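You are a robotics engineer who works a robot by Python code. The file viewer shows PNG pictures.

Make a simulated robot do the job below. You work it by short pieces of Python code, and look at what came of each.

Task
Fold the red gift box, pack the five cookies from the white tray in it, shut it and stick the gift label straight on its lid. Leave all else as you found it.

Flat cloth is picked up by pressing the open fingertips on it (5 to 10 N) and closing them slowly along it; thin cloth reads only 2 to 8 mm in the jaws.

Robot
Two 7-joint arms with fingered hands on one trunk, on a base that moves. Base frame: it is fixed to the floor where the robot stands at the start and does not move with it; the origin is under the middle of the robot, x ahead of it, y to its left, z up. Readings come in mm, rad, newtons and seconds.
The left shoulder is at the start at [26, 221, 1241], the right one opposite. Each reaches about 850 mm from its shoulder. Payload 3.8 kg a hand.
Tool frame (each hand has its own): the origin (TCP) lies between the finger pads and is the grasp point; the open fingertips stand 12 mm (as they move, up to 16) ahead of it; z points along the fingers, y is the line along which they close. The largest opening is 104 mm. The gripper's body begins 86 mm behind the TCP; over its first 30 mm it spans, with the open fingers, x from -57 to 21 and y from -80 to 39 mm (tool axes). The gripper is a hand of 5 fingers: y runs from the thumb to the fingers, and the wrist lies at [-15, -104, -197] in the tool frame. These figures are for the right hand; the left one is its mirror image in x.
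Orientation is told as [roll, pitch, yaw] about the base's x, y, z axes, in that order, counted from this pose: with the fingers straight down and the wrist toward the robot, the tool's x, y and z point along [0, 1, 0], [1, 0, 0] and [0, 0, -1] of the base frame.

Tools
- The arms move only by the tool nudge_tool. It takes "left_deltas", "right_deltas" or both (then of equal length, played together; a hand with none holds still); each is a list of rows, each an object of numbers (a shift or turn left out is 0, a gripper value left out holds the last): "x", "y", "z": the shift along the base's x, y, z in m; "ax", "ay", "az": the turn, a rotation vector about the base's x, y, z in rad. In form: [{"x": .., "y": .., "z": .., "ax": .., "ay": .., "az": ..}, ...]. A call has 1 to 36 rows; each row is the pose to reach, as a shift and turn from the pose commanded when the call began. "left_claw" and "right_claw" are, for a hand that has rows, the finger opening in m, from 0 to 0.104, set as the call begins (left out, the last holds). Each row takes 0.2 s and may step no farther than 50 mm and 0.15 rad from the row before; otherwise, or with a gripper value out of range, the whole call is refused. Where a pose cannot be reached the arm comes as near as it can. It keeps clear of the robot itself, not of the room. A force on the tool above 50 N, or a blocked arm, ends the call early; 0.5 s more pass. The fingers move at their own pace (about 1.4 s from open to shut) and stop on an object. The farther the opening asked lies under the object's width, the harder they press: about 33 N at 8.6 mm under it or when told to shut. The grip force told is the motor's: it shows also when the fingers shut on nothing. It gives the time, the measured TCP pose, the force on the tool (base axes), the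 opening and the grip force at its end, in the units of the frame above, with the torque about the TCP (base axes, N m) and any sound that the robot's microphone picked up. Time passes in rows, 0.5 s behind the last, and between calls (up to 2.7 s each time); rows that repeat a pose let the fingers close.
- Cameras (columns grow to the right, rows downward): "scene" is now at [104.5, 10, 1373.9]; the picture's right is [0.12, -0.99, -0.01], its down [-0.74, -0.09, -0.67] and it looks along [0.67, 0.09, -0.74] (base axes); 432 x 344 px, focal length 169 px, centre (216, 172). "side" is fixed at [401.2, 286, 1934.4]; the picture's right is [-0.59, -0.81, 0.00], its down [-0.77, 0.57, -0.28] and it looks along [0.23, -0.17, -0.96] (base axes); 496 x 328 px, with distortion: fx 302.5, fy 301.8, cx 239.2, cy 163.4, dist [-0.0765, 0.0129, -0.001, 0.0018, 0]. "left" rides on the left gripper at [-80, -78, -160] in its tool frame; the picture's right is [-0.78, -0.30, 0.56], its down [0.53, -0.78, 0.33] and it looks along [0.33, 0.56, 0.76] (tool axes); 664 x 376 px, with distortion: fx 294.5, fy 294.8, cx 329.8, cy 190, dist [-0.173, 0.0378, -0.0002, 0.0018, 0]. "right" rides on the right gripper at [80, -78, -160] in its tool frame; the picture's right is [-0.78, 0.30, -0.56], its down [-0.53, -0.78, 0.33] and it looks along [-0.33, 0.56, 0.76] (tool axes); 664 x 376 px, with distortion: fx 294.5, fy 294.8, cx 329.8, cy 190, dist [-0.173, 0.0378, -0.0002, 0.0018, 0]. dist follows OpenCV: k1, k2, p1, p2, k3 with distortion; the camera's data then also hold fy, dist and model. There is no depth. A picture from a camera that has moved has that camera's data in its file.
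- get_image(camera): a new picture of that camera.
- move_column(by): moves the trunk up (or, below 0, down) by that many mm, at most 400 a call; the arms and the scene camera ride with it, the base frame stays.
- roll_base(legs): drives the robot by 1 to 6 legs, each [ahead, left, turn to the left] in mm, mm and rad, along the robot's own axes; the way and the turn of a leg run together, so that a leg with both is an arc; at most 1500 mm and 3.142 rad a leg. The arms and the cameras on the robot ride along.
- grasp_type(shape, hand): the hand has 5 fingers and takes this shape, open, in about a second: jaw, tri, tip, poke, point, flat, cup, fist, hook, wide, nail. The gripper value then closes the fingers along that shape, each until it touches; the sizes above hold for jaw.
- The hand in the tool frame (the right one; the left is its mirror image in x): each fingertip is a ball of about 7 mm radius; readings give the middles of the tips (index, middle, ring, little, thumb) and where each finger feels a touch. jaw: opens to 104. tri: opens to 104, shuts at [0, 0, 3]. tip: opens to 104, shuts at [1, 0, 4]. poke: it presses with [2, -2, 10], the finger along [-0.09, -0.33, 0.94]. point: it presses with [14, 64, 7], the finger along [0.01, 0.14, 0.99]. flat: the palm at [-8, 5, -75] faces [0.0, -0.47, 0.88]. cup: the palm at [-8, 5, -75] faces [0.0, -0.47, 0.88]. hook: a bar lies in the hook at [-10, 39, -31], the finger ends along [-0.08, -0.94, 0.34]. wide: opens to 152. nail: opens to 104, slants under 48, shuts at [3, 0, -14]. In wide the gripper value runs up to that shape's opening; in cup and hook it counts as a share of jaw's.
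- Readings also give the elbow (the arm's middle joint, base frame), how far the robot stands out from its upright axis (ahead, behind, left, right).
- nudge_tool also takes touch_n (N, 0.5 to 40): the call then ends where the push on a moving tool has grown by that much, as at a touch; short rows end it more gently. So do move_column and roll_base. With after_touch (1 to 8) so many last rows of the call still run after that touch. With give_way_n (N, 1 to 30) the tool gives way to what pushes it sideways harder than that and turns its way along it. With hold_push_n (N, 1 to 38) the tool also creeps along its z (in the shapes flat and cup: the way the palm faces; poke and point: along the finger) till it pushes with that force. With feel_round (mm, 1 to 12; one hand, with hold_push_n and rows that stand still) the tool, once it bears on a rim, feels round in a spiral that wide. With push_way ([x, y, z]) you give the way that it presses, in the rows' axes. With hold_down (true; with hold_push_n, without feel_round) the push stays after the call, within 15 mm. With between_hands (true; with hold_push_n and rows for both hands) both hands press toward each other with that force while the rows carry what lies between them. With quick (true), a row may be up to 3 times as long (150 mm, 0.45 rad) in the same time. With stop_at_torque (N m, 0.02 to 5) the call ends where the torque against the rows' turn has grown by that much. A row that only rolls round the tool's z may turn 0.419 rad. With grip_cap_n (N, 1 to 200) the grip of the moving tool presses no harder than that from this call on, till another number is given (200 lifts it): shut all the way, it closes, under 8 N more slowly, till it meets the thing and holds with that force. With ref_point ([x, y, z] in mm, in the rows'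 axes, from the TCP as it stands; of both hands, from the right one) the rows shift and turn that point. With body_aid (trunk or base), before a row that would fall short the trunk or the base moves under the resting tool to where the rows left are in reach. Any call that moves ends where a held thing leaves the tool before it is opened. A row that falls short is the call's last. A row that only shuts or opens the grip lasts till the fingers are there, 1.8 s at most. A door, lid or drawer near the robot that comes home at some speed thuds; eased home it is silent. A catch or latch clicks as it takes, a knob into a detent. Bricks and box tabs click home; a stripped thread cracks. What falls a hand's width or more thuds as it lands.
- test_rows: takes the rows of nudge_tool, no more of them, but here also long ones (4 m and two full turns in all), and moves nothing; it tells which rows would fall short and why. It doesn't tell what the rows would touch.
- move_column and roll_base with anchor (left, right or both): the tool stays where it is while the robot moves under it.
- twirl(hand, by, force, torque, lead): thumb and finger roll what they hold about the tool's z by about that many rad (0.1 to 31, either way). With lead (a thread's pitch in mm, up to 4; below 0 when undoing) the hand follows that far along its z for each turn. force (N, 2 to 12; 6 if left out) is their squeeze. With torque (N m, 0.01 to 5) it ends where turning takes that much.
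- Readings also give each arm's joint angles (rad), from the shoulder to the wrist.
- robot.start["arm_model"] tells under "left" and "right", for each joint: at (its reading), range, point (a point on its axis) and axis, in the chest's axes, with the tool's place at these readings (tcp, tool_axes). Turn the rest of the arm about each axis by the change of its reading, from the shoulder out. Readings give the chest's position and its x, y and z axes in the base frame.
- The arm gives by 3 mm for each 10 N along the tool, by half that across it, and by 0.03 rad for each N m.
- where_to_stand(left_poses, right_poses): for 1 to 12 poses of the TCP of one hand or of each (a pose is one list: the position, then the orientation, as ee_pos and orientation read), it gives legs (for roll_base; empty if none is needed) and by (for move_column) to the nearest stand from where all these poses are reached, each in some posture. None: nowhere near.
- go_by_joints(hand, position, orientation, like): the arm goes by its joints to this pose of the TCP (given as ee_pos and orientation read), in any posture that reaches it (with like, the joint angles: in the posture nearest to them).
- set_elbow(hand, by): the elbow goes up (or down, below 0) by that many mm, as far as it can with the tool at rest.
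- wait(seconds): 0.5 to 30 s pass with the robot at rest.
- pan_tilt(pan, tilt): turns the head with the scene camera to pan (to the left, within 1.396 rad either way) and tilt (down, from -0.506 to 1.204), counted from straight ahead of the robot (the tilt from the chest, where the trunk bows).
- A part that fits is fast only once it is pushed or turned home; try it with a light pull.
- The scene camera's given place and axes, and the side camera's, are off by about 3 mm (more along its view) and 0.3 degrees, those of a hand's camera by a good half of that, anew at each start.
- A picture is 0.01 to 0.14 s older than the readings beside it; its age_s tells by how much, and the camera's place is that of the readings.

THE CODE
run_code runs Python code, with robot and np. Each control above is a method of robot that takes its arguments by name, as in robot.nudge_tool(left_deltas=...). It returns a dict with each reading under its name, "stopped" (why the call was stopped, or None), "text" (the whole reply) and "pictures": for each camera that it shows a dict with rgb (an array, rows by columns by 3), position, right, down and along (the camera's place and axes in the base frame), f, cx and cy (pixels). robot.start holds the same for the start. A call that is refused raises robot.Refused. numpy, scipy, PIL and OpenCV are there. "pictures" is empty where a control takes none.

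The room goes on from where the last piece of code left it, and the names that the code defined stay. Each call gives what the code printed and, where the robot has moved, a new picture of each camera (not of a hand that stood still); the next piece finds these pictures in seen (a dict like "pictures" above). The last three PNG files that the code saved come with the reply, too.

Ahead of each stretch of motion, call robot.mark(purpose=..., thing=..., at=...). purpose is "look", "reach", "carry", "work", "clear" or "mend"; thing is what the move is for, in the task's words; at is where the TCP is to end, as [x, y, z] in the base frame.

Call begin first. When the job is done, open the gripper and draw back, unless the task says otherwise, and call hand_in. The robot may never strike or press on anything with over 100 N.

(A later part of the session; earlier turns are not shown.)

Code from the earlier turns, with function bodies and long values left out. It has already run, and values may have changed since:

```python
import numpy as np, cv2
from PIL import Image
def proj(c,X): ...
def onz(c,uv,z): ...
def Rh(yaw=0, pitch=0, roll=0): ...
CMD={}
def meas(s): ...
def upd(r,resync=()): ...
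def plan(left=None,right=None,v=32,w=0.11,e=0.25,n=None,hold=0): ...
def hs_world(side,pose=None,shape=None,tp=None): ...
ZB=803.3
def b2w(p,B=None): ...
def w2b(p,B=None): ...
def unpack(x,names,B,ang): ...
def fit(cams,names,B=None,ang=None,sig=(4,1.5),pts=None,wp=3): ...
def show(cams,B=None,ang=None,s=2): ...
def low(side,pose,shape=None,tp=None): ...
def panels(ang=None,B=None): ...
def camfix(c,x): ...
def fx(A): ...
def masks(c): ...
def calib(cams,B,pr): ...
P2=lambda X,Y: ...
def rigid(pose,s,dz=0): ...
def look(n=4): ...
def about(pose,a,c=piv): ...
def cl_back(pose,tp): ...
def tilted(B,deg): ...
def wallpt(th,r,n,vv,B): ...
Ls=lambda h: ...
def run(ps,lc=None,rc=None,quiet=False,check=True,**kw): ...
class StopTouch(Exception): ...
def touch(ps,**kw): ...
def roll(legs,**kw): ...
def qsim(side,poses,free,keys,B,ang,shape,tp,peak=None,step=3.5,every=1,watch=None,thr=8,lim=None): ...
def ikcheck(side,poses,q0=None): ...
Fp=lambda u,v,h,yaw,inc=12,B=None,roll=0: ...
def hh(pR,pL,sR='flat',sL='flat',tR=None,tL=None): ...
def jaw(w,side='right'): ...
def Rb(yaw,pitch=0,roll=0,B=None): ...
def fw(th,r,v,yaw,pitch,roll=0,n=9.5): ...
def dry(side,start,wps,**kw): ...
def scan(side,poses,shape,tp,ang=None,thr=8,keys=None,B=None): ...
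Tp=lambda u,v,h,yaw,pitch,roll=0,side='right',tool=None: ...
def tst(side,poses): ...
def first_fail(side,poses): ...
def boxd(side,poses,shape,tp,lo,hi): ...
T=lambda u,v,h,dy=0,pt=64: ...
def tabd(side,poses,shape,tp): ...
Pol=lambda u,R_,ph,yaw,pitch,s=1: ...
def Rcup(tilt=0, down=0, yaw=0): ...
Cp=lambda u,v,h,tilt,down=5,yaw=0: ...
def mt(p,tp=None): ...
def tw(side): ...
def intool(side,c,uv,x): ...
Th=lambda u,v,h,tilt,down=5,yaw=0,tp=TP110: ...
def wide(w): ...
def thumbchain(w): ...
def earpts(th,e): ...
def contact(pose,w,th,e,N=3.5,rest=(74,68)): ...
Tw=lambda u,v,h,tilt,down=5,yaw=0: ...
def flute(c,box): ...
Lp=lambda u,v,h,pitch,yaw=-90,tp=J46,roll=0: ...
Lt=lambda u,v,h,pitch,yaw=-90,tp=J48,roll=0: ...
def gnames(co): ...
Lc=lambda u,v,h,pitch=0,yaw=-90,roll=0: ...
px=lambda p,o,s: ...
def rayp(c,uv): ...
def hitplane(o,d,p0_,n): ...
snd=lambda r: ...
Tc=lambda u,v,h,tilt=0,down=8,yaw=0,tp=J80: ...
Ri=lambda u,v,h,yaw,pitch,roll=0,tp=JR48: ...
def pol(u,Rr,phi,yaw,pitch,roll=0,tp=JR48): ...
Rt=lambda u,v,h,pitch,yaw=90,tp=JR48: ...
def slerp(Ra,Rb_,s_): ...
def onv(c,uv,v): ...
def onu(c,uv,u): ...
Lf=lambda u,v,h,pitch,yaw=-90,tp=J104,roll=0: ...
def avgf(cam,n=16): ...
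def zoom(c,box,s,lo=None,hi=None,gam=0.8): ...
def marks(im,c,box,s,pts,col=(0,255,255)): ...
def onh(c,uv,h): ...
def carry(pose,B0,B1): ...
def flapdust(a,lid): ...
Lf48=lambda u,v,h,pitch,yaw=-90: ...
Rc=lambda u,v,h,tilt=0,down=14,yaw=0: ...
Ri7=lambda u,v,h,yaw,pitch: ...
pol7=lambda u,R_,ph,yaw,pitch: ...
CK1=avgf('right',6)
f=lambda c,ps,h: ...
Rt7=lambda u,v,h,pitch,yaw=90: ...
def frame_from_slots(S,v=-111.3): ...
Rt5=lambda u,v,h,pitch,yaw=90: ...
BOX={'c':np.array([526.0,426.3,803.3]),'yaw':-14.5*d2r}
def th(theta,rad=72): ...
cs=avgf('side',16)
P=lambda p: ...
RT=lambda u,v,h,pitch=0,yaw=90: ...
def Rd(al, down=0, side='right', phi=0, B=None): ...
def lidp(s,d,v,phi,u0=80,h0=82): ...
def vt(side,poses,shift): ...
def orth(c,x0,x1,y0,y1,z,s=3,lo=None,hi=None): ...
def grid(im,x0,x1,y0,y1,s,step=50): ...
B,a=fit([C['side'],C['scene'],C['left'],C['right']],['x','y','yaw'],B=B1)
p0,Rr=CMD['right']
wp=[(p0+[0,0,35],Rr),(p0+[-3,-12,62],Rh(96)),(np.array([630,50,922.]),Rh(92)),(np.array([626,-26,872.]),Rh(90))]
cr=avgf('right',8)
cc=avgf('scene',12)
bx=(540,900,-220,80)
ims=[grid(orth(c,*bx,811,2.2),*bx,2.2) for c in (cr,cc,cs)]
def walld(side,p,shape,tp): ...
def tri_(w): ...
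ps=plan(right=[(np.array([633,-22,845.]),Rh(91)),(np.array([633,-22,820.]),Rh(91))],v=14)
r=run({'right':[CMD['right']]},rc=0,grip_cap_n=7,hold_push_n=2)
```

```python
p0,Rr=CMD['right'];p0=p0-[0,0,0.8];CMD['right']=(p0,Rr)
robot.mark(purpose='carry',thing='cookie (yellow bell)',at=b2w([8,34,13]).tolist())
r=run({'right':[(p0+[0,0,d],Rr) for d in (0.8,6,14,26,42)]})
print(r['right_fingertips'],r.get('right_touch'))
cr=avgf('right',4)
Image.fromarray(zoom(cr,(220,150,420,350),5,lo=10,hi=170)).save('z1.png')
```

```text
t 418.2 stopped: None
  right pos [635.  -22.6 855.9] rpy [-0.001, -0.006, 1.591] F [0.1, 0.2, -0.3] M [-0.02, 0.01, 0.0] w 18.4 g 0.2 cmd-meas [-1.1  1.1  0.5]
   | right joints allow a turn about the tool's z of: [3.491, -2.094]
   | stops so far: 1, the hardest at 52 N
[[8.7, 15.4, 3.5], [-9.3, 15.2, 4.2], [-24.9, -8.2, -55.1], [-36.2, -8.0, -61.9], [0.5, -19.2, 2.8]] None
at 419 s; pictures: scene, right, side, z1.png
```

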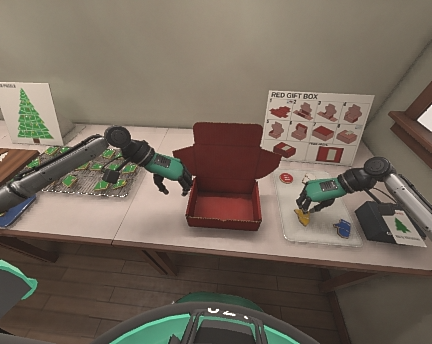

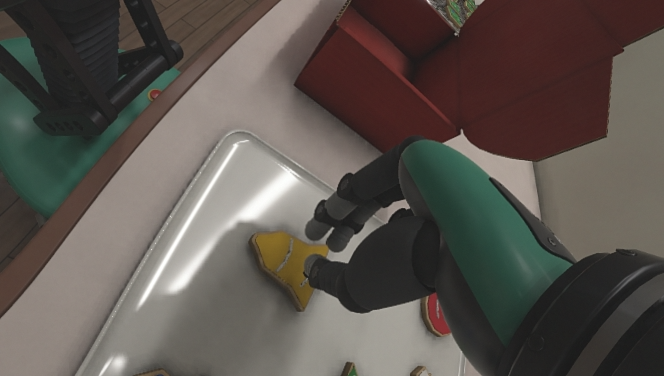

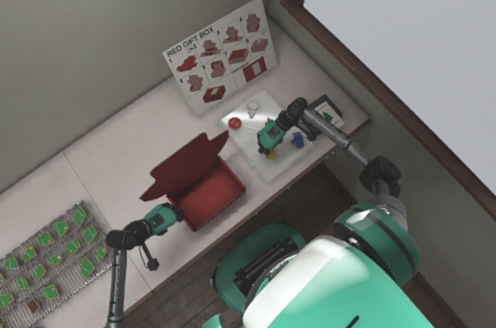

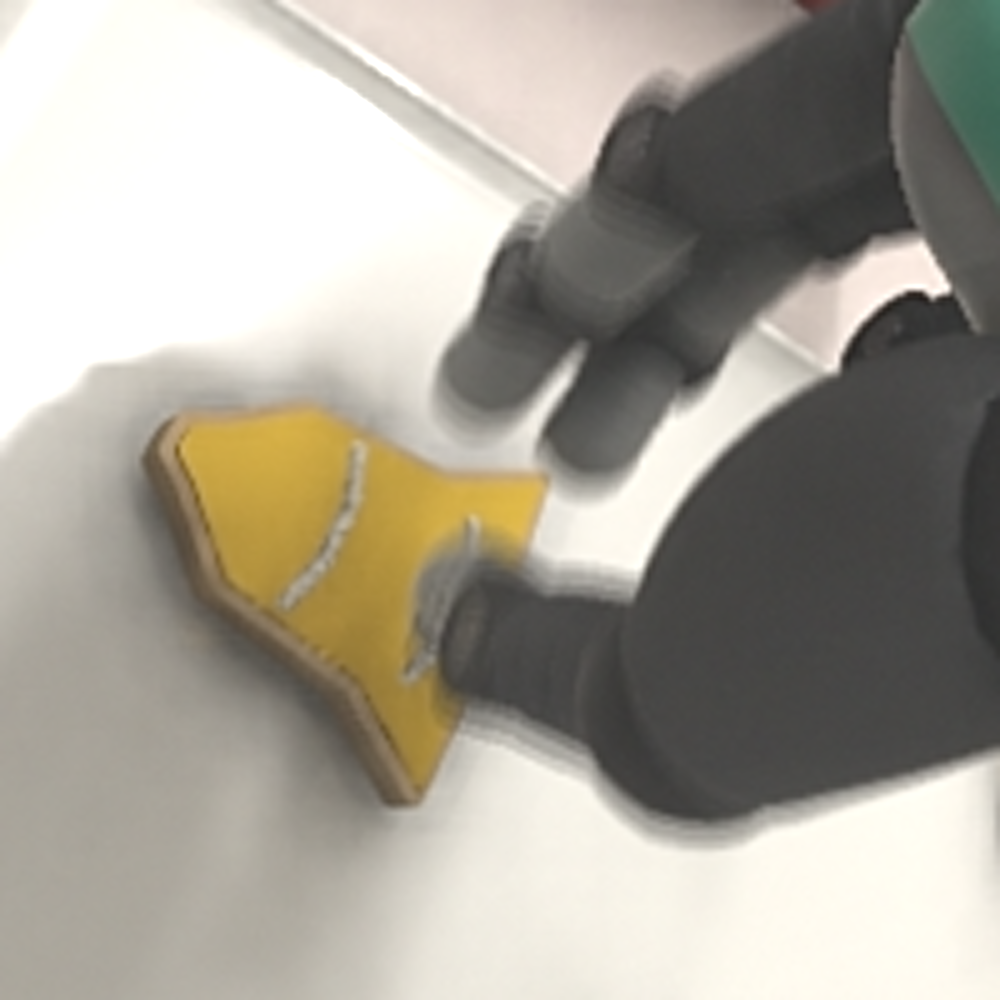

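```python
def grab(cap=8,push=2,n=4):
    r=run({'right':[CMD['right']]*n},rc=0,grip_cap_n=cap,hold_push_n=push,quiet=True)
    print('grab: t',r['clock'],'z',r['right_ee_pos'],'w',r['right_grip_width'],'g',r['right_grasp_force'],'F',r['right_ft_force'],r.get('right_touch'),snd(r));return r
robot.mark(purpose='mend',thing='cookie (yellow bell)',at=[633,-22,815])
CMD['right']=meas('right')
Rg=Rh(91)
ps={'right':[(np.array([633,-22,z]),Rg) for z in (852,843,832,823,817,815.2)]}
r=run(ps,rc=58,grip_cap_n=8)
print(r.get('right_touch'))
r=grab()
```

```text
t 420.2 stopped: None
  right pos [631.6 -20.2 816.5] rpy [-0.002, 0.004, 1.59] F [0.7, 0.0, 0.6] M [0.03, -0.01, 0.01] w 56.7 g 0.0 cmd-meas [ 1.4 -1.8 -1.3]
   | right joints allow a turn about the tool's z of: [3.665, -2.094]
   | stops so far: 1, the hardest at 52 N
None
grab: t 422.7 z [631.9, -20.2, 816.8] w 31.8 g 7.7 F [-0.2, -0.8, 1.4] [[8.0, 17.3, 4.4], [-8.6, 17.3, 4.0], None, None, [-0.2, -20.4, 3.0]] []
at 423 s; pictures: scene, right, side
```

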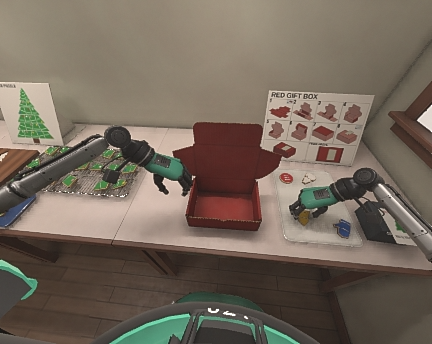

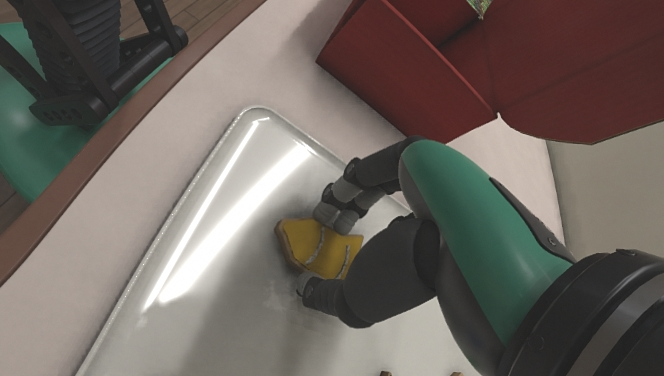

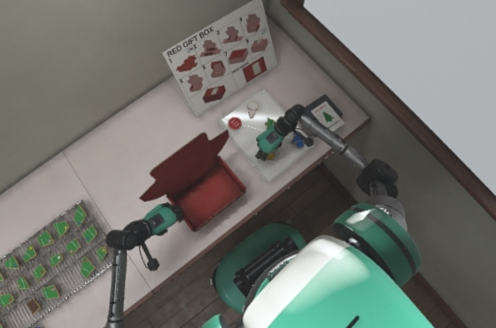

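```python
def toolview(c,zt=4.0,s=5,ext=55,name='z1.png',side='right'):
    p,R_=meas(side)
    a=np.arange(-ext,ext,1/s);Yt,Xt=np.meshgrid(-a,a)   # picture: left=+y tool, down=+x tool
    P=p+np.stack([Xt.ravel(),Yt.ravel(),np.full(Xt.size,zt)],1)@R_.T
    uv=proj(c,P).astype(np.float32)
    im=cv2.remap(c.get('f32',c['rgb']).astype(np.float32),uv[:,0].reshape(Xt.shape),uv[:,1].reshape(Xt.shape),cv2.INTER_CUBIC)
    im=np.ascontiguousarray((np.clip(im/np.percentile(im,99),0,1)**0.8*255).astype(np.uint8))
    for k in range(-40,41,20):
        cv2.line(im,(0,(k+ext)*s),(im.shape[1],(k+ext)*s),(0,200,255),1);cv2.putText(im,'x%d'%k,(2,(k+ext)*s-2),0,0.45,(0,255,255),1)
        cv2.line(im,((ext-k)*s,0),((ext-k)*s,im.shape[0]),(0,200,255),1);cv2.putText(im,'y%d'%k,((ext-k)*s+2,12),0,0.45,(0,255,255),1)
    if name: Image.fromarray(im).save(name)
    return im
p0,Rr=meas('right');CMD['right']=(p0-[0,0,0.4],Rr)
over=(b2w([2,20,118]),Rb(85))
robot.mark(purpose='carry',thing='cookie (yellow bell)',at=b2w([6,34,13]).tolist())
first=[(p0+[0,0,d],Rr) for d in (5,14,30)]
rest=dry('right',first[-1],[(p0+[0,8,75],Rr),(b2w([-2,-180,124]),Rb(88)),(b2w([0,-80,124]),Rb(86)),over],v=34,e=0.15)
r=run({'right':first+rest});print(r.get('right_touch'))
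cr=avgf('right',4);toolview(cr,3.5);
```

```text
t 426.5 stopped: stopped in row 15 (right hand): the held thing left the tool; the commanded pose is now the measured one
  right pos [639.  280.7 922.7] rpy [0.006, -0.002, 1.524] F [-0.8, -0.1, 1.0] M [-0.01, 0.01, -0.02] w 12.3 g 0.0 cmd-meas [0. 0. 0.]
   | right joints allow a turn about the tool's z of: [2.094, -2.443]
   | heard: thud
   | stops so far: 1, the hardest at 52 N
   | stopped in row 15 (right hand): the held thing left the tool; the commanded pose is now the measured one
Traceback (most recent call last):
  File "code269", line 18, in <module>
    r=run({'right':first+rest});print(r.get('right_touch'))
  File "code55", line 18, in run
    if bad: brief(r,list(ps));raise RuntimeError('stopped') if not('touch_n' in kw) else StopTouch()
                              ^^^^^^^^^^^^^^^^^^^^^^^^^^^^^^^^^^^^^^^^^^^^^^^^^^^^^^^^^^^^^^^^^^^^^^
RuntimeError: stopped
at 427 s; pictures: scene, right, side
```

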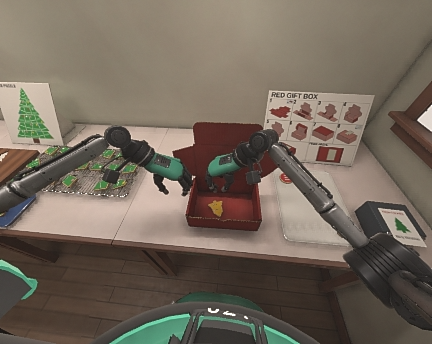

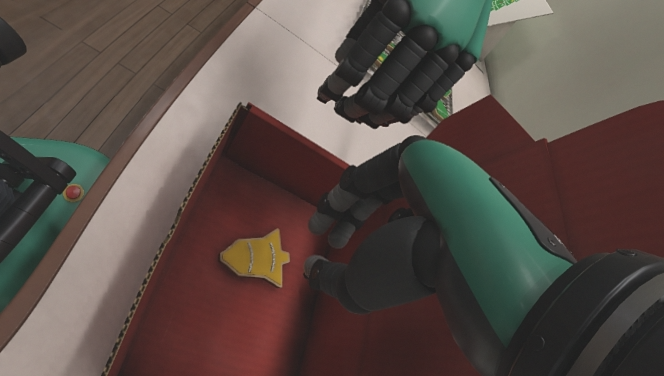

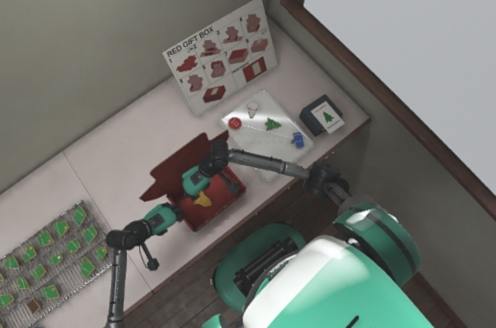

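```python
cr_old=cr
cb=avgf('right',8)
Image.fromarray(zoom(cb,(200,205,310,305),9,lo=10,hi=150)).save('z1.png')
def vheight(c,uvb,uvt,zb):
    pb=onz(c,uvb,zb).ravel();best=min(np.arange(0,20,0.1),key=lambda t:np.linalg.norm(proj(c,pb+[0,0,t])[0]-uvt));return pb.round(1),round(best,1),np.linalg.norm(proj(c,pb+[0,0,best])[0]-uvt).round(2)
for b_,t_ in [((388,802),(423,800)),((143,460),(168,447)),((198,597),(222,580))]:
    print(vheight(cr_old,px(b_,(220,150),5),px(t_,(220,150),5),803.4))
Image.fromarray(zoom(CK1,(490,30,664,190),7,lo=20,hi=170)).save('z2.png')
```

```text
(array([660. , -53.6, 803.4]), np.float64(11.1), np.float64(0.19))
(array([601.3, -25.3, 803.4]), np.float64(10.6), np.float64(0.32))
(array([618.3, -39.5, 803.4]), np.float64(10.6), np.float64(1.7))
at 427 s; pictures: z1.png, z2.png
```

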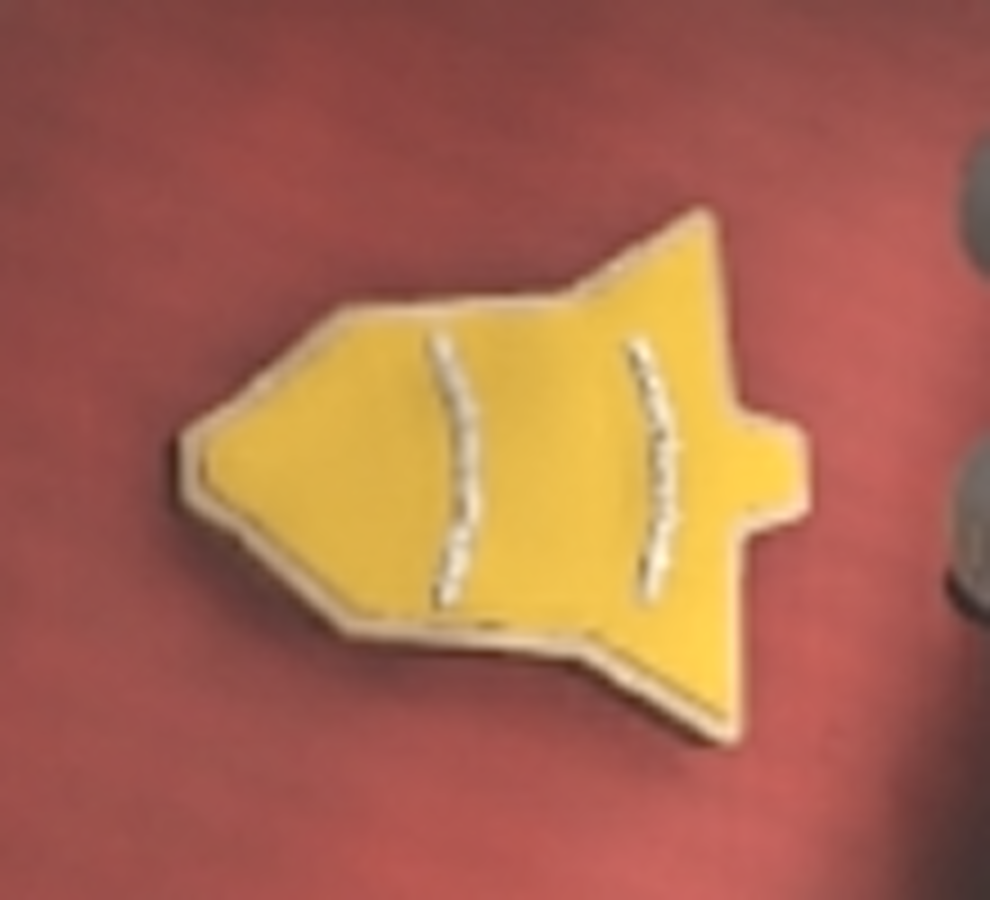

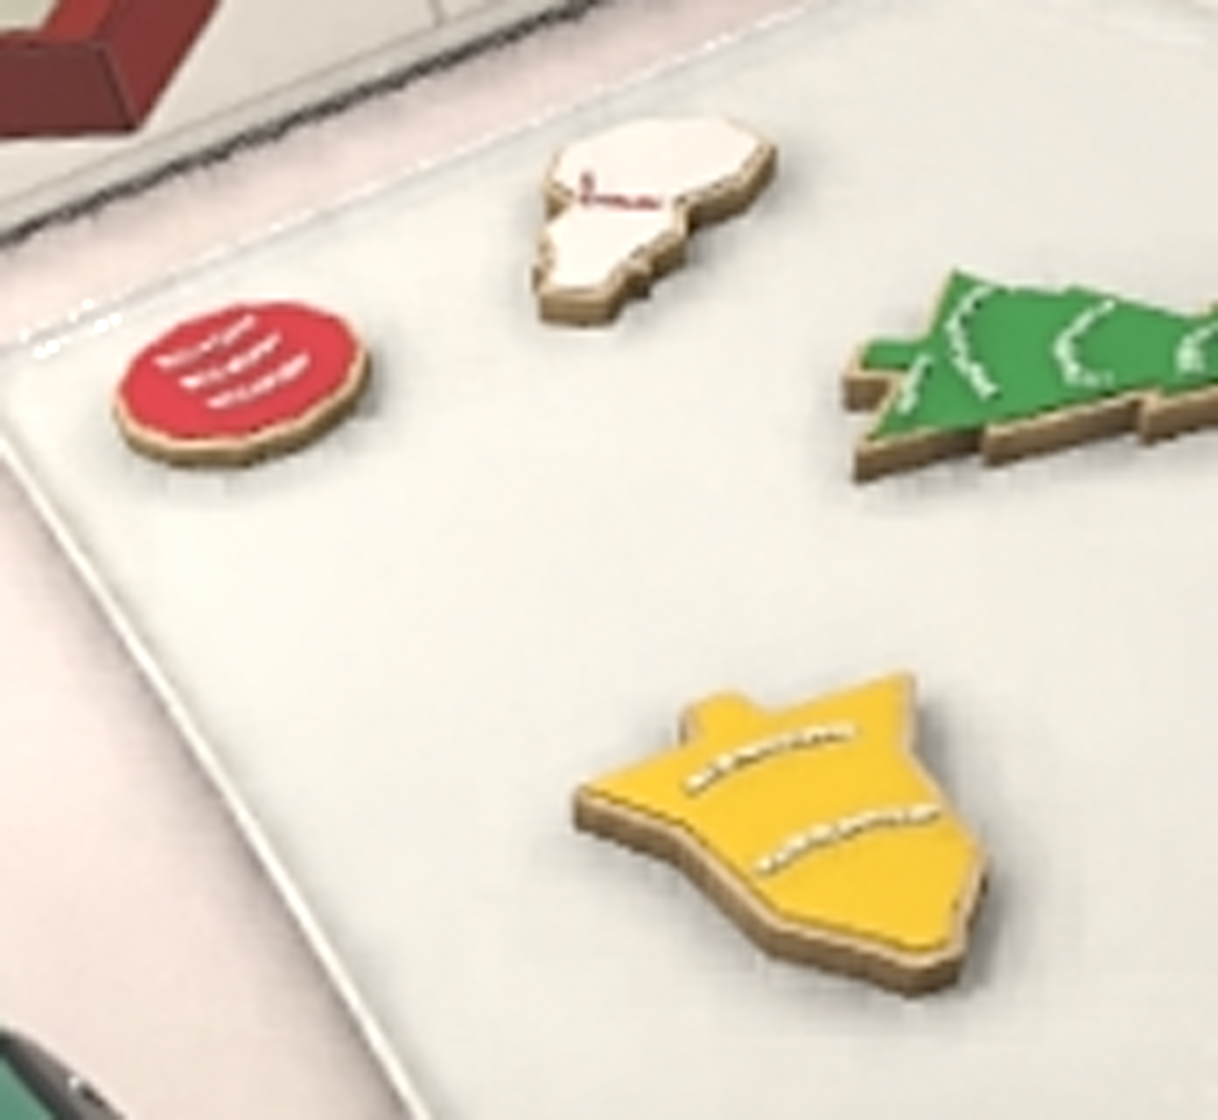

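```python
C=look(4)
B,a=fit([C['side'],C['scene'],C['left'],C['right']],['x','y','yaw','lid'])
BOX.update(B)
bell=np.array([w2b(onz(cb,px(p,(200,205),9),ZB+10.5)).ravel()[:2] for p in [(182,440),(345,308),(570,292),(708,208),(740,405),(805,430),(808,505),(748,535),(738,742),(575,658),(350,635),(182,495)]])
print(bell.round().tolist(),bell.mean(0))
cc=avgf('scene',16);cs3=avgf('side',16)
bx=(540,900,-220,80)
ims=[grid(orth(c,*bx,812.5,2.5),*bx,2.5,25) for c in (cs3,CK1)]
Image.fromarray(np.concatenate(ims,1)).save('z1.png')
```

```text
{'x': 636.2, 'y': 263.0, 'yaw': 2.6, 'lid': -3.7}
[[-38.0, 14.0], [-28.0, 33.0], [-5.0, 45.0], [6.0, 61.0], [17.0, 42.0], [26.0, 42.0], [29.0, 34.0], [23.0, 28.0], [29.0, 7.0], [9.0, 8.0], [-15.0, 2.0], [-36.0, 8.0]] [ 1.37 27.04]
at 427 s; pictures: z1.png
```

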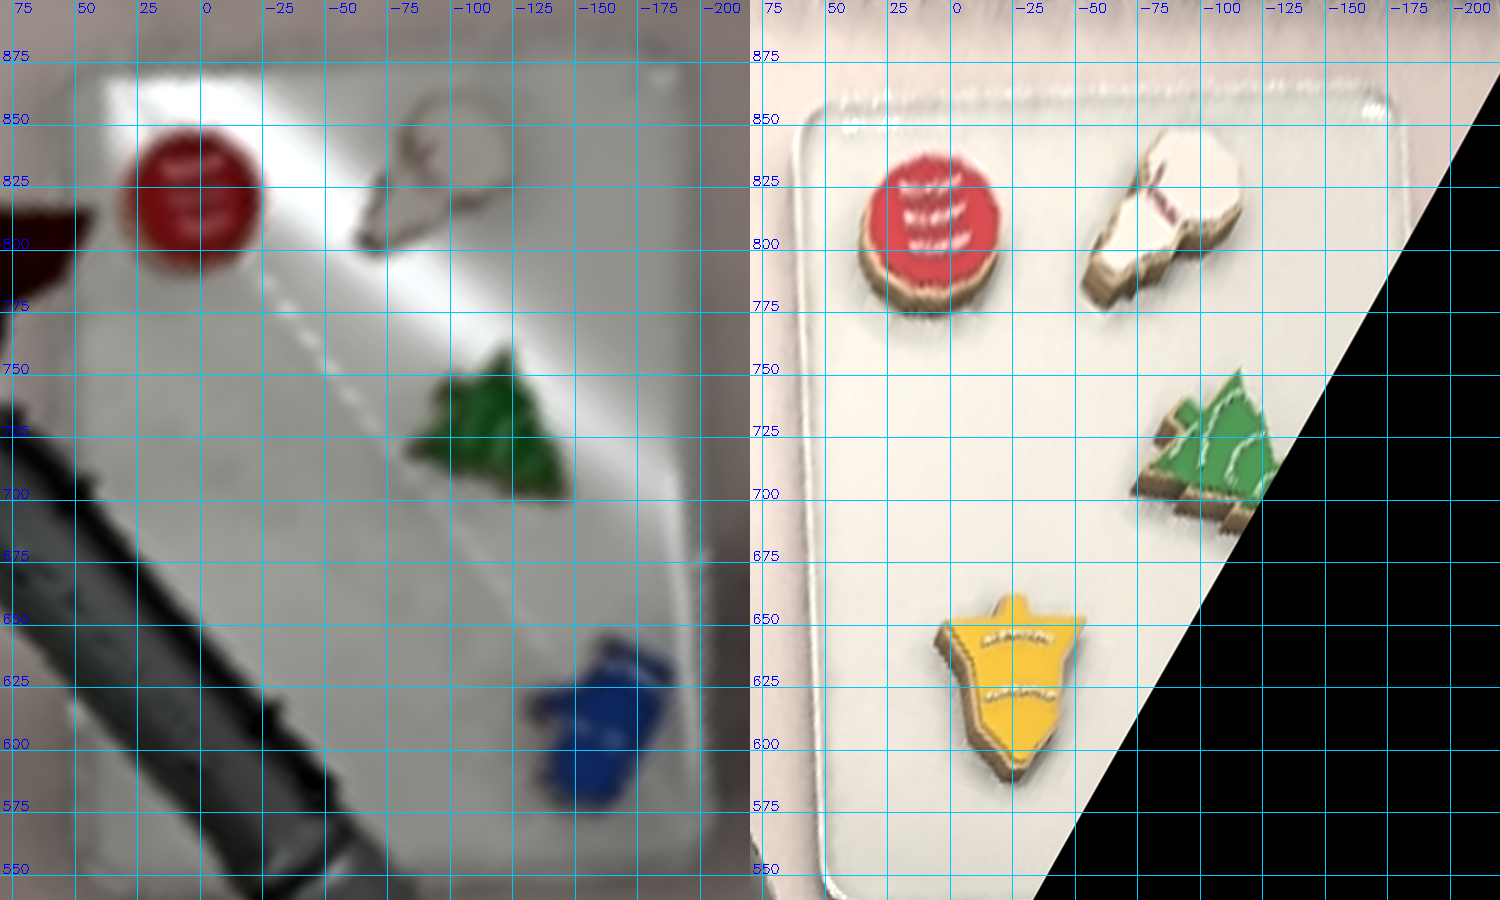

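```python
def pathd(side,poses,shape,tp):
    o={}
    for p in poses:
        for k,v_ in walld(side,p,shape,tp).items(): o[k]=min(o.get(k,999),v_)
    return o
X_,r_=hs_world('right',(np.zeros(3),np.eye(3)),'jaw',tri_(60));print(np.c_[X_,r_].round().astype(int).tolist())
CMD['right']=meas('right')
wp=[(b2w([-5,-110,126]),Rh(85)),(np.array([655,20,922.]),Rh(72)),(np.array([745,-35,890.]),Rh(50)),(np.array([815,3,850.]),Rh(35))]
ps=plan(right=wp,v=36)
print(pathd('right',ps['right'],'jaw',tri_(70)),tst('right',ps['right']+[(np.array([819,6,814.]),Rh(35))]))
```

```text
[[11, 22, -72, 13], [11, 32, -61, 12], [10, 42, -50, 11], [10, 52, -39, 10], [10, 52, -39, 10], [10, 49, -30, 10], [10, 46, -22, 9], [9, 43, -13, 8], [9, 40, -5, 8], [9, 37, 3, 8], [11, 19, -75, 17], [8, 6, -85, 18], [6, -6, -94, 20], [3, -19, -104, 21], [1, -32, -114, 22], [-10, 26, -70, 13], [-10, 37, -59, 12], [-10, 47, -48, 11], [-10, 58, -37, 10], [-10, 58, -37, 10], [-10, 53, -29, 10], [-10, 49, -21, 9], [-10, 45, -12, 8], [-10, 41, -4, 8], [-10, 37, 4, 8], [-10, 23, -73, 17], [-10, 9, -83, 18], [-11, -4, -94, 20], [-12, -18, -104, 21], [-12, -32, -114, 22], [-29, 22, -72, 13], [-28, 24, -58, 12], [-28, 26, -44, 11], [-27, 28, -30, 10], [-27, 28, -30, 10], [-27, 21, -35, 10], [-26, 14, -39, 9], [-26, 7, -44, 8], [-25, 0, -48, 8], [-25, -7, -53, 8], [-29, 19, -75, 17], [-28, 6, -85, 18], [-26, -6, -94, 20], [-25, -19, -104, 21], [-23, -32, -114, 22], [-47, 14, -76, 13], [-45, 17, -65, 12], [-44, 20, -53, 11], [-42, 23, -42, 10], [-42, 23, -42, 10], [-41, 17, -45, 10], [-40, 10, -48, 9], [-39, 4, -50, 8], [-38, -3, -53, 8], [-36, -9, -56, 8], [-47, 11, -79, 17], [-44, 0, -88, 18], [-41, -10, -96, 20], [-37, -21, -105, 21], [-34, -32, -114, 22], [6, -28, -92, 20], [5, -32, -75, 17], [4, -36, -57, 15],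 [3, -40, -40, 12], [3, -40, -40, 12], [2, -39, -32, 11], [2, -39, -23, 10], [1, -39, -15, 9], [1, -38, -6, 8], [0, -38, 2, 8], [-15, -56, -133, 33], [-15, -72, -154, 36], [-15, -88, -176, 39], [-15, -104, -197, 42], [84, -84, -169, 26], [20, -66, -145, 10], [40, -71, -152, 10], [60, -77, -159, 10], [80, -82, -166, 10]]
{'R': 31, 'L': 63, 'F': 72, 'B': 62, 'lid': 13} ok
at 427 s; pictures: scene, right, side
```

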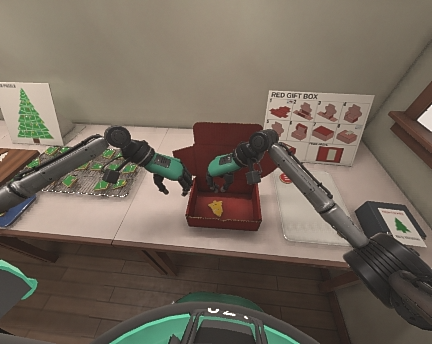

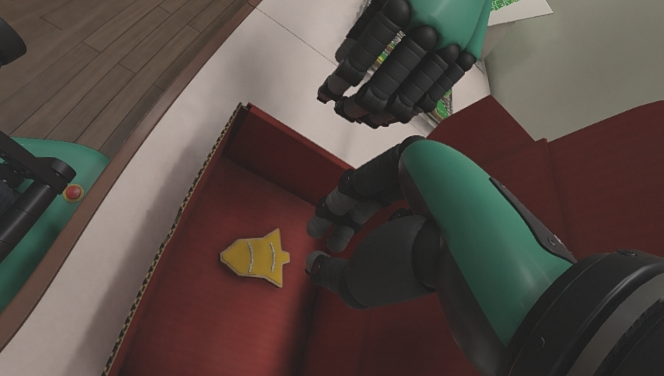

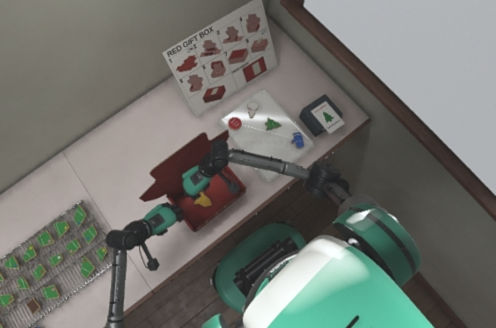

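```python
robot.mark(purpose='reach',thing='cookie (red round)',at=[819,6,814])
r=run(ps,rc=68,grip_cap_n=8)
cr=avgf('right',8)
bx=(740,890,-130,80)
Image.fromarray(grid(orth(cr,*bx,812.5,5),*bx,5,25)).save('z1.png')
```

```text
t 430.5 stopped: None
  right pos [813.4   4.4 850. ] rpy [0.0, 0.003, 0.611] F [0.6, -0.1, 0.6] M [-0.03, -0.03, -0.02] w 68.0 g 0.0 cmd-meas [ 1.6 -1.4  0. ]
   | right joints allow a turn about the tool's z of: [2.269, -0.698]
   | stops so far: 1, the hardest at 52 N
at 431 s; pictures: scene, right, side, z1.png
```

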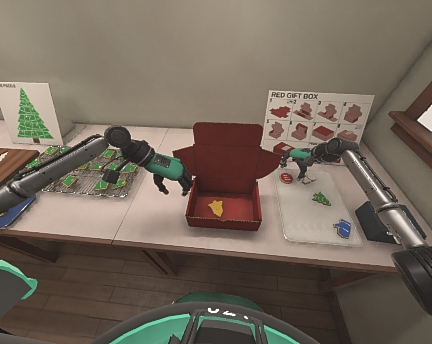

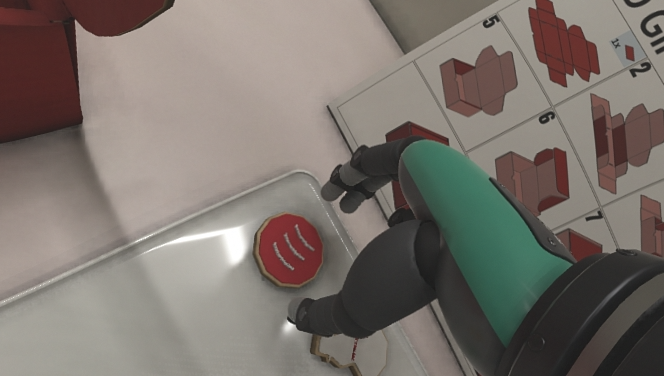

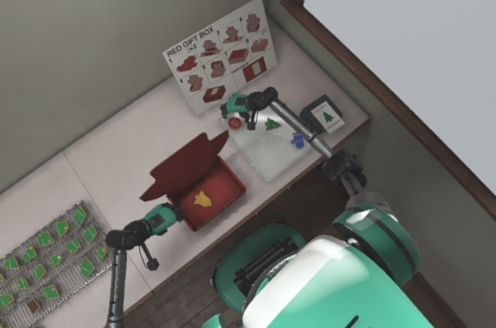

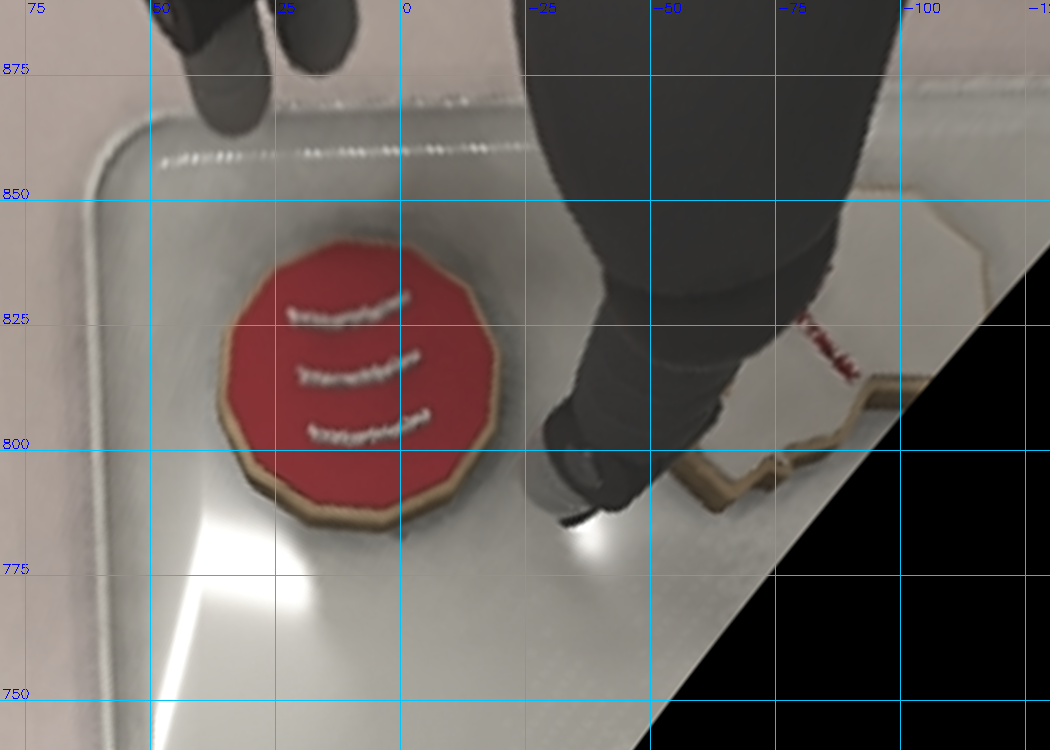

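```python
Rg=Rh(32);g=np.array([814.5,8,815.])
print(walld('right',(g,Rg),'jaw',tri_(64)))
off=CMD['right'][0]-meas('right')[0]
ps={'right':[(g+[0,0,d],Rg) for d in (27,17,9,4,1.5)]}
r=run(ps,rc=64,quiet=True);print(r['right_ee_pos'],r['right_ft_force'],r.get('right_touch'))
if r['right_ft_force'][2]<3:
    r=run({'right':[CMD['right']]*3},hold_push_n=6,quiet=True);print(r['right_ee_pos'],r['right_ft_force'],r.get('right_touch'))
    r=grab(cap=5,push=6,n=6);print(r['right_fingertips'])
```

```text
{'R': 123, 'L': 327, 'F': 171, 'B': 125, 'lid': 30}
[813.5, 9.4, 815.3] [-0.4, 0.2, -0.6] None
[815.7, 10.3, 815.3] [-1.1, -1.2, 6.9] [[13.0, 41.6, 12.6], [-10.6, 38.0, 12.2], None, None, [4.3, -44.4, 11.4]]
grab: t 434.5 z [815.6, 10.5, 815.3] w 51.3 g 5.0 F [0.7, -0.2, 6.3] [[9.5, 28.2, 8.1], [-10.1, 26.8, 7.8], None, None, [0.7, -34.1, 5.8]] []
[[8.6, 30.4, 4.6], [-9.1, 31.4, 4.4], [-24.3, -6.8, -60.1], [-36.2, -7.4, -65.9], [-0.3, -36.6, 3.5]]
at 434 s; pictures: scene, right, side
```

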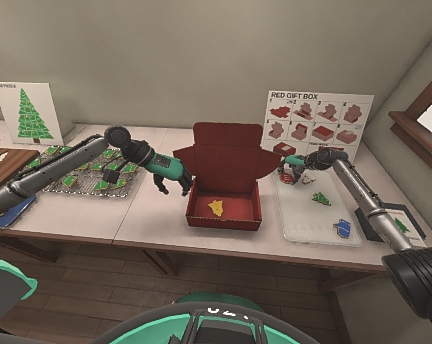

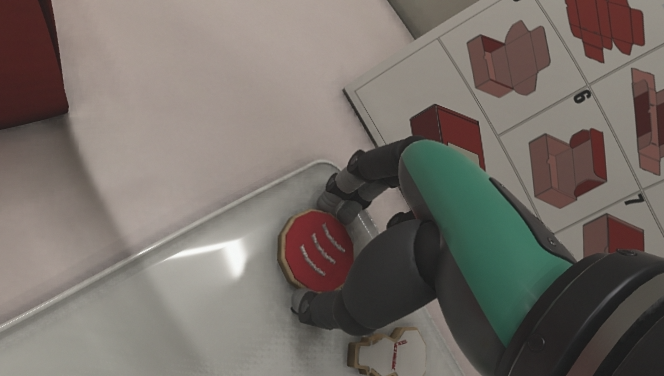

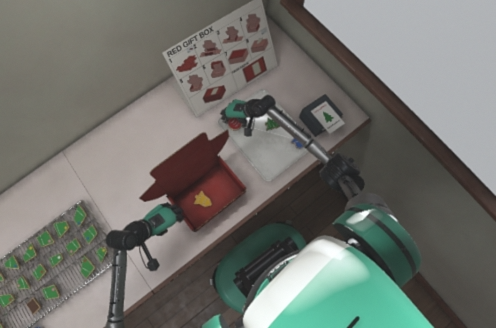

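```python
c0=avgf('right',3);i0=toolview(c0,2.5,name=None)
p0,Rr=meas('right');CMD['right']=(p0-[0,0,1.8],Rr)
robot.mark(purpose='carry',thing='cookie (red round)',at=b2w([0,-46,13]).tolist())
r=run({'right':[(p0+[0,0,d],Rr) for d in (2,7,12)]});print(r.get('right_touch'),r['right_fingertips'])
c1=avgf('right',3);i1=toolview(c1,2.5,name=None)
Image.fromarray(np.concatenate([i0,i1],1)).save('z1.png')
```

```text
t 435.5 stopped: None
  right pos [812.9  10.6 826.4] rpy [0.001, 0.002, 0.56] F [-0.1, 0.9, -0.7] M [-0.02, 0.01, 0.02] w 50.9 g 5.0 cmd-meas [ 2.7 -0.1  0.9]
   | right_touch: [[6.9, 24.9, 3.4], [-9.1, 25.3, 4.1], -, -, [-1.1, -29.8, 2.5]]
   | right joints allow a turn about the tool's z of: [2.094, -0.698]
   | stops so far: 1, the hardest at 52 N
[[6.9, 24.9, 3.4], [-9.1, 25.3, 4.1], None, None, [-1.1, -29.8, 2.5]] [[8.6, 30.4, 4.6], [-9.1, 31.4, 4.4], [-25.0, -5.6, -64.1], [-37.0, -5.7, -69.4], [-0.3, -36.6, 3.5]]
at 436 s; pictures: scene, right, side, z1.png
```

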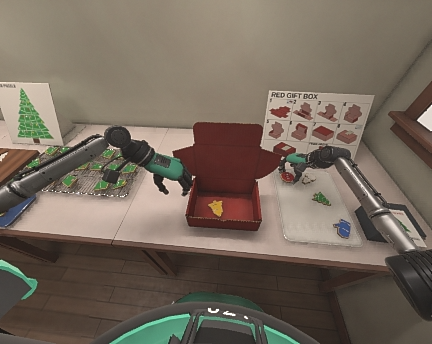

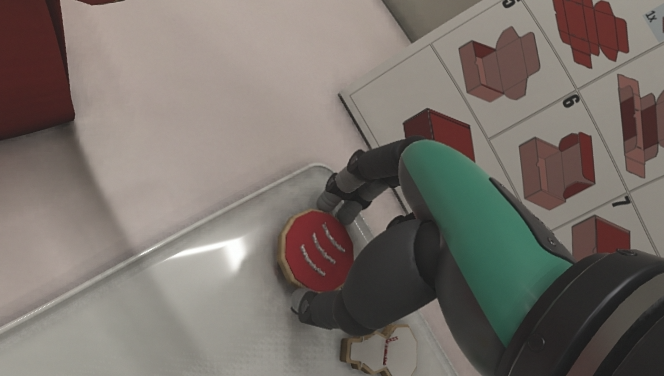

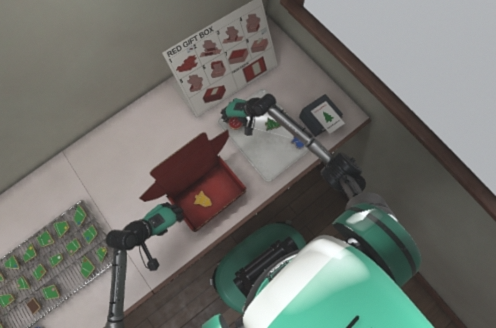

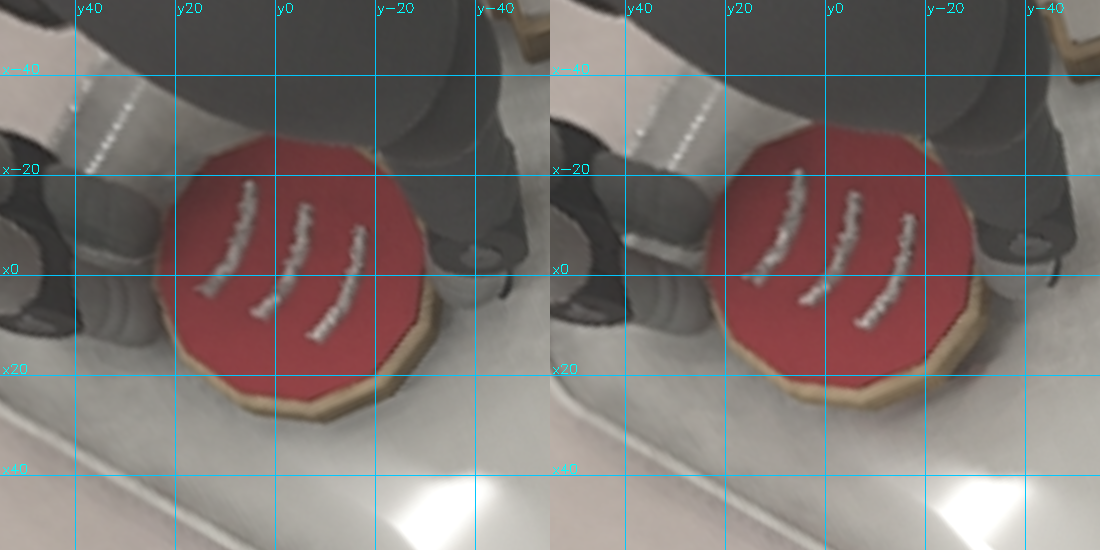

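```python
CMD['right']=(CMD['right'][0]-[1.5,0,0.5],CMD['right'][1])
p0,Rr=CMD['right']
pl=(b2w([2,-45,17]),Rb(88))
wp=[(p0+[-8,-4,28],Rr),(np.array([745,-35,895.]),Rh(50)),(np.array([655,25,924.]),Rh(74)),(b2w([0,-120,122]),Rb(86)),(b2w([2,-55,108]),Rb(88)),(b2w([2,-45,60]),Rb(88)),pl]
ps=plan(right=wp,v=34,e=0.2)
print(len(ps['right']),pathd('right',ps['right'],'jaw',tri_(54)),walld('right',(b2w([2,-45,13]),Rb(88)),'jaw',tri_(63)))
print([w2b(p[0]).round().astype(int).tolist() for p in ps['right'][-12:]])
```

```text
18 {'R': 13, 'L': 87, 'F': 52, 'B': 13, 'lid': 14} {'R': 11, 'L': 85, 'F': 52, 'B': 12, 'lid': 14}
[[38, -276, 112], [16, -254, 119], [6, -231, 121], [2, -199, 121], [0, -162, 122], [0, -125, 122], [1, -86, 119], [2, -56, 109], [2, -47, 80], [2, -45, 51], [2, -45, 31], [2, -45, 17]]
at 436 s; pictures: none, as the robot has not moved
```

```python
ps['right']+=[(b2w([2,-45,13.5]),Rb(88))]
r=run(ps);print(r.get('right_touch'),w2b(meas('right')[0]))
```

```text
t 439.7 stopped: None
  right pos [641.4 216.5 814.7] rpy [0.004, -0.001, 1.58] F [-0.1, 0.2, 0.7] M [-0.04, -0.02, -0.02] w 50.8 g 4.7 cmd-meas [-1.15  1.61  2.1 ]
   | right_touch: [[6.9, 25.8, 3.4], [-7.9, 24.9, 3.8], -, -, [-0.1, -30.8, 4.2]]
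   | right joints allow a turn about the tool's z of: [2.443, -2.269]
   | stops so far: 1, the hardest at 52 N
[[6.9, 25.8, 3.4], [-7.9, 24.9, 3.8], None, None, [-0.1, -30.8, 4.2]] [  3.08 -46.66  11.4 ]
at 440 s; pictures: scene, right, side
```

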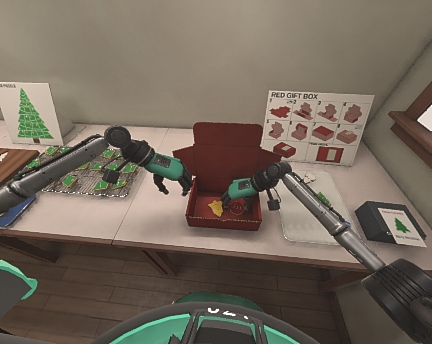

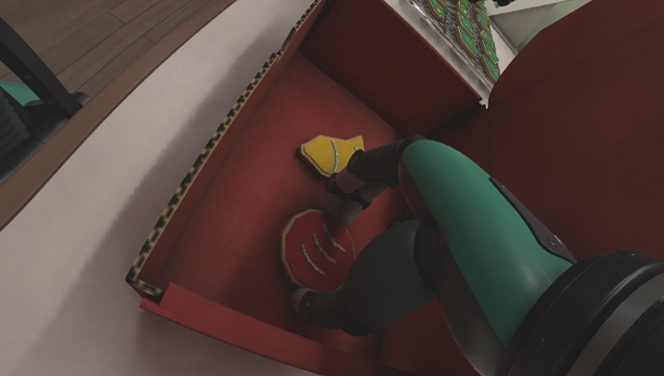

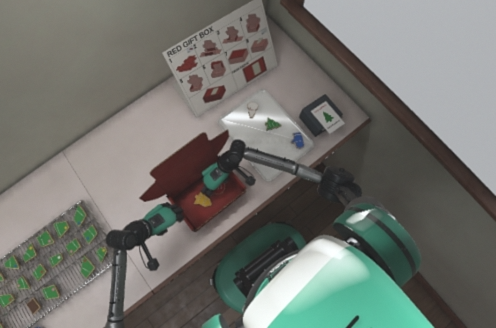

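```python
robot.mark(purpose='clear',thing='cookie (red round)',at=b2w([0,-50,115]).tolist())
r=run({'right':[CMD['right']]},rc=62,grip_cap_n=8,quiet=True);print(r['right_grip_width'],r['right_grasp_force'],r.get('right_touch'),snd(r))
p0,Rr=CMD['right']
wp=[(p0+[0,0,40],Rr),(b2w([0,-50,100]),Rb(88)),(b2w([-8,-125,124]),Rb(80)),(np.array([650,10,920.]),Rh(50)),(np.array([700,-85,880.]),Rh(5)),(np.array([722,-107,850.]),Rh(-15))]
ps=plan(right=wp,v=36,w=0.125)
print(len(ps['right']),pathd('right',ps['right'],'jaw',tri_(62)),tst('right',ps['right']))
assert min(pathd('right',ps['right'],'jaw',tri_(62)).values())>6
robot.mark(purpose='reach',thing='cookie (green tree)',at=[726,-109,815])
r=run(ps)
cr=avgf('right',8)
bx=(660,880,-200,-40)
Image.fromarray(grid(orth(cr,*bx,812.5,5),*bx,5,25)).save('z1.png')
```

```text
61.8 0.1 [[12.6, 39.0, 11.7], [-13.1, 35.9, 11.6], None, None, None] []
22 {'R': 11, 'L': 85, 'F': 54, 'B': 18, 'lid': 14} ok
t 446.0 stopped: None
  right pos [ 721.9 -107.5  848. ] rpy [0.005, 0.005, -0.263] F [0.8, -0.1, 0.1] M [-0.01, 0.0, 0.01] w 61.4 g 0.1 cmd-meas [0.1 0.5 2. ]
   | right joints allow a turn about the tool's z of: [2.443, -2.269]
   | stops so far: 1, the hardest at 52 N
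at 446 s; pictures: scene, right, side, z1.png
```

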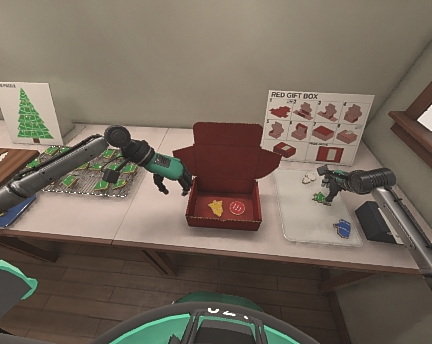

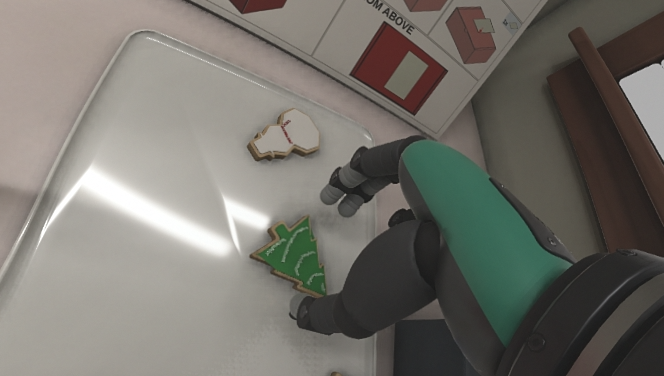

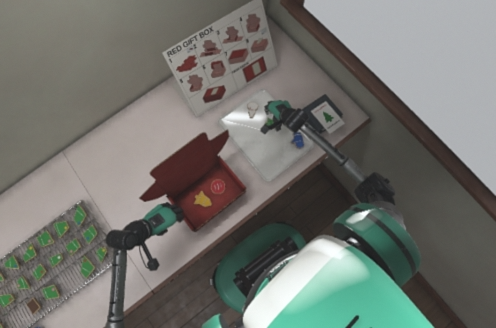

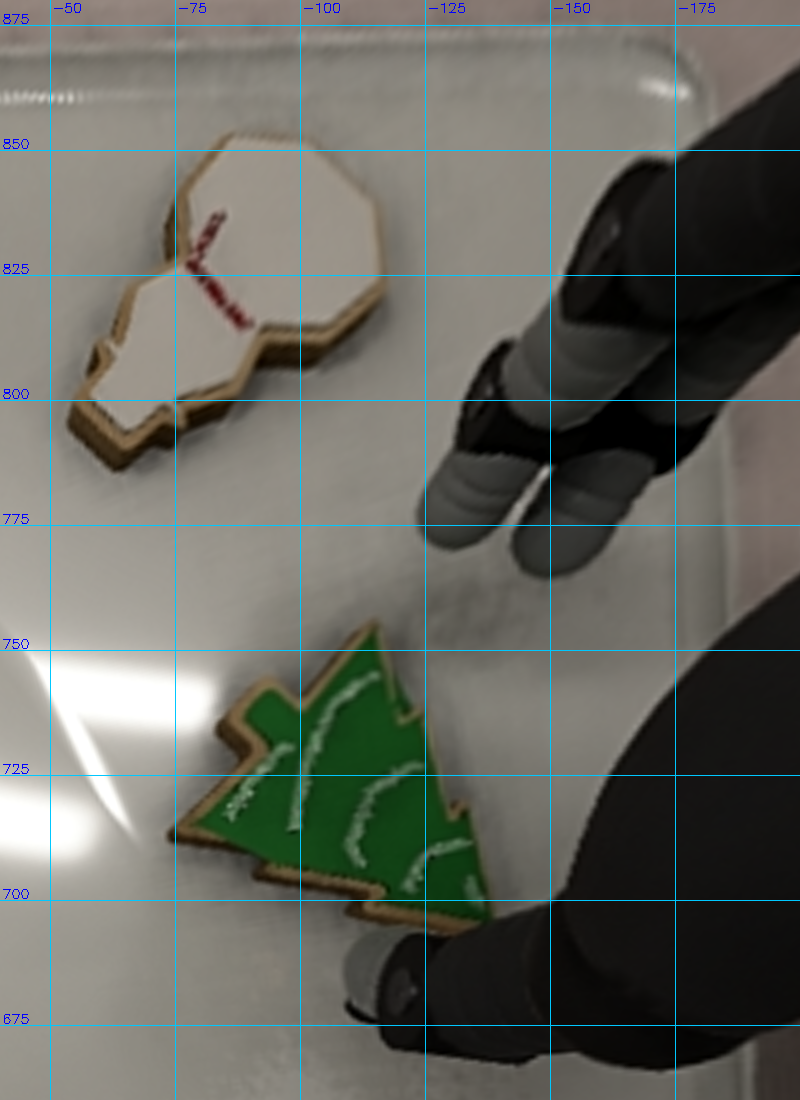

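```python
def down_grab(g,Rg,w_,z0=27,n=6,cap=5):
    g=np.array([*g,815.])
    ps={'right':[(g+[0,0,d],Rg) for d in (z0,z0*0.62,z0*0.33,4,1.5)]}
    r=run(ps,rc=w_,quiet=True);print('down',r['right_ee_pos'],r['right_ft_force'],r.get('right_touch'))
    if r['right_ft_force'][2]>4: return r
    r=run({'right':[CMD['right']]*3},hold_push_n=6,quiet=True);print('press',r['right_ee_pos'],r['right_ft_force'],r.get('right_touch'))
    if r['right_ee_pos'][2]>817.5: return r
    r=grab(cap=cap,push=6,n=n);print(r['right_fingertips']);return r
r=down_grab((725.2,-107.6),Rh(-14),60,n=7)
c0=avgf('right',3);i0=toolview(c0,2.5)
```

```text
down [726.4, -108.4, 815.9] [0.6, 0.0, 1.4] [None, [-11.6, 36.3, 11.7], None, None, None]
press [727.0, -109.2, 816.7] [1.4, -0.3, 5.1] [None, [-11.3, 37.4, 11.4], None, None, [4.3, -41.9, 11.0]]
grab: t 450.2 z [727.2, -108.1, 815.7] w 33.9 g 0.1 F [1.5, -1.0, 6.3] [[7.1, 21.1, 8.5], [-9.9, 13.9, 9.9], None, None, [-0.3, -28.6, 4.2]] []
[[8.7, 21.0, 4.8], [-9.1, 16.0, 4.2], [-24.4, -7.0, -54.8], [-35.8, -8.8, -61.7], [0.1, -34.8, 2.9]]
at 450 s; pictures: scene, right, side, z1.png
```

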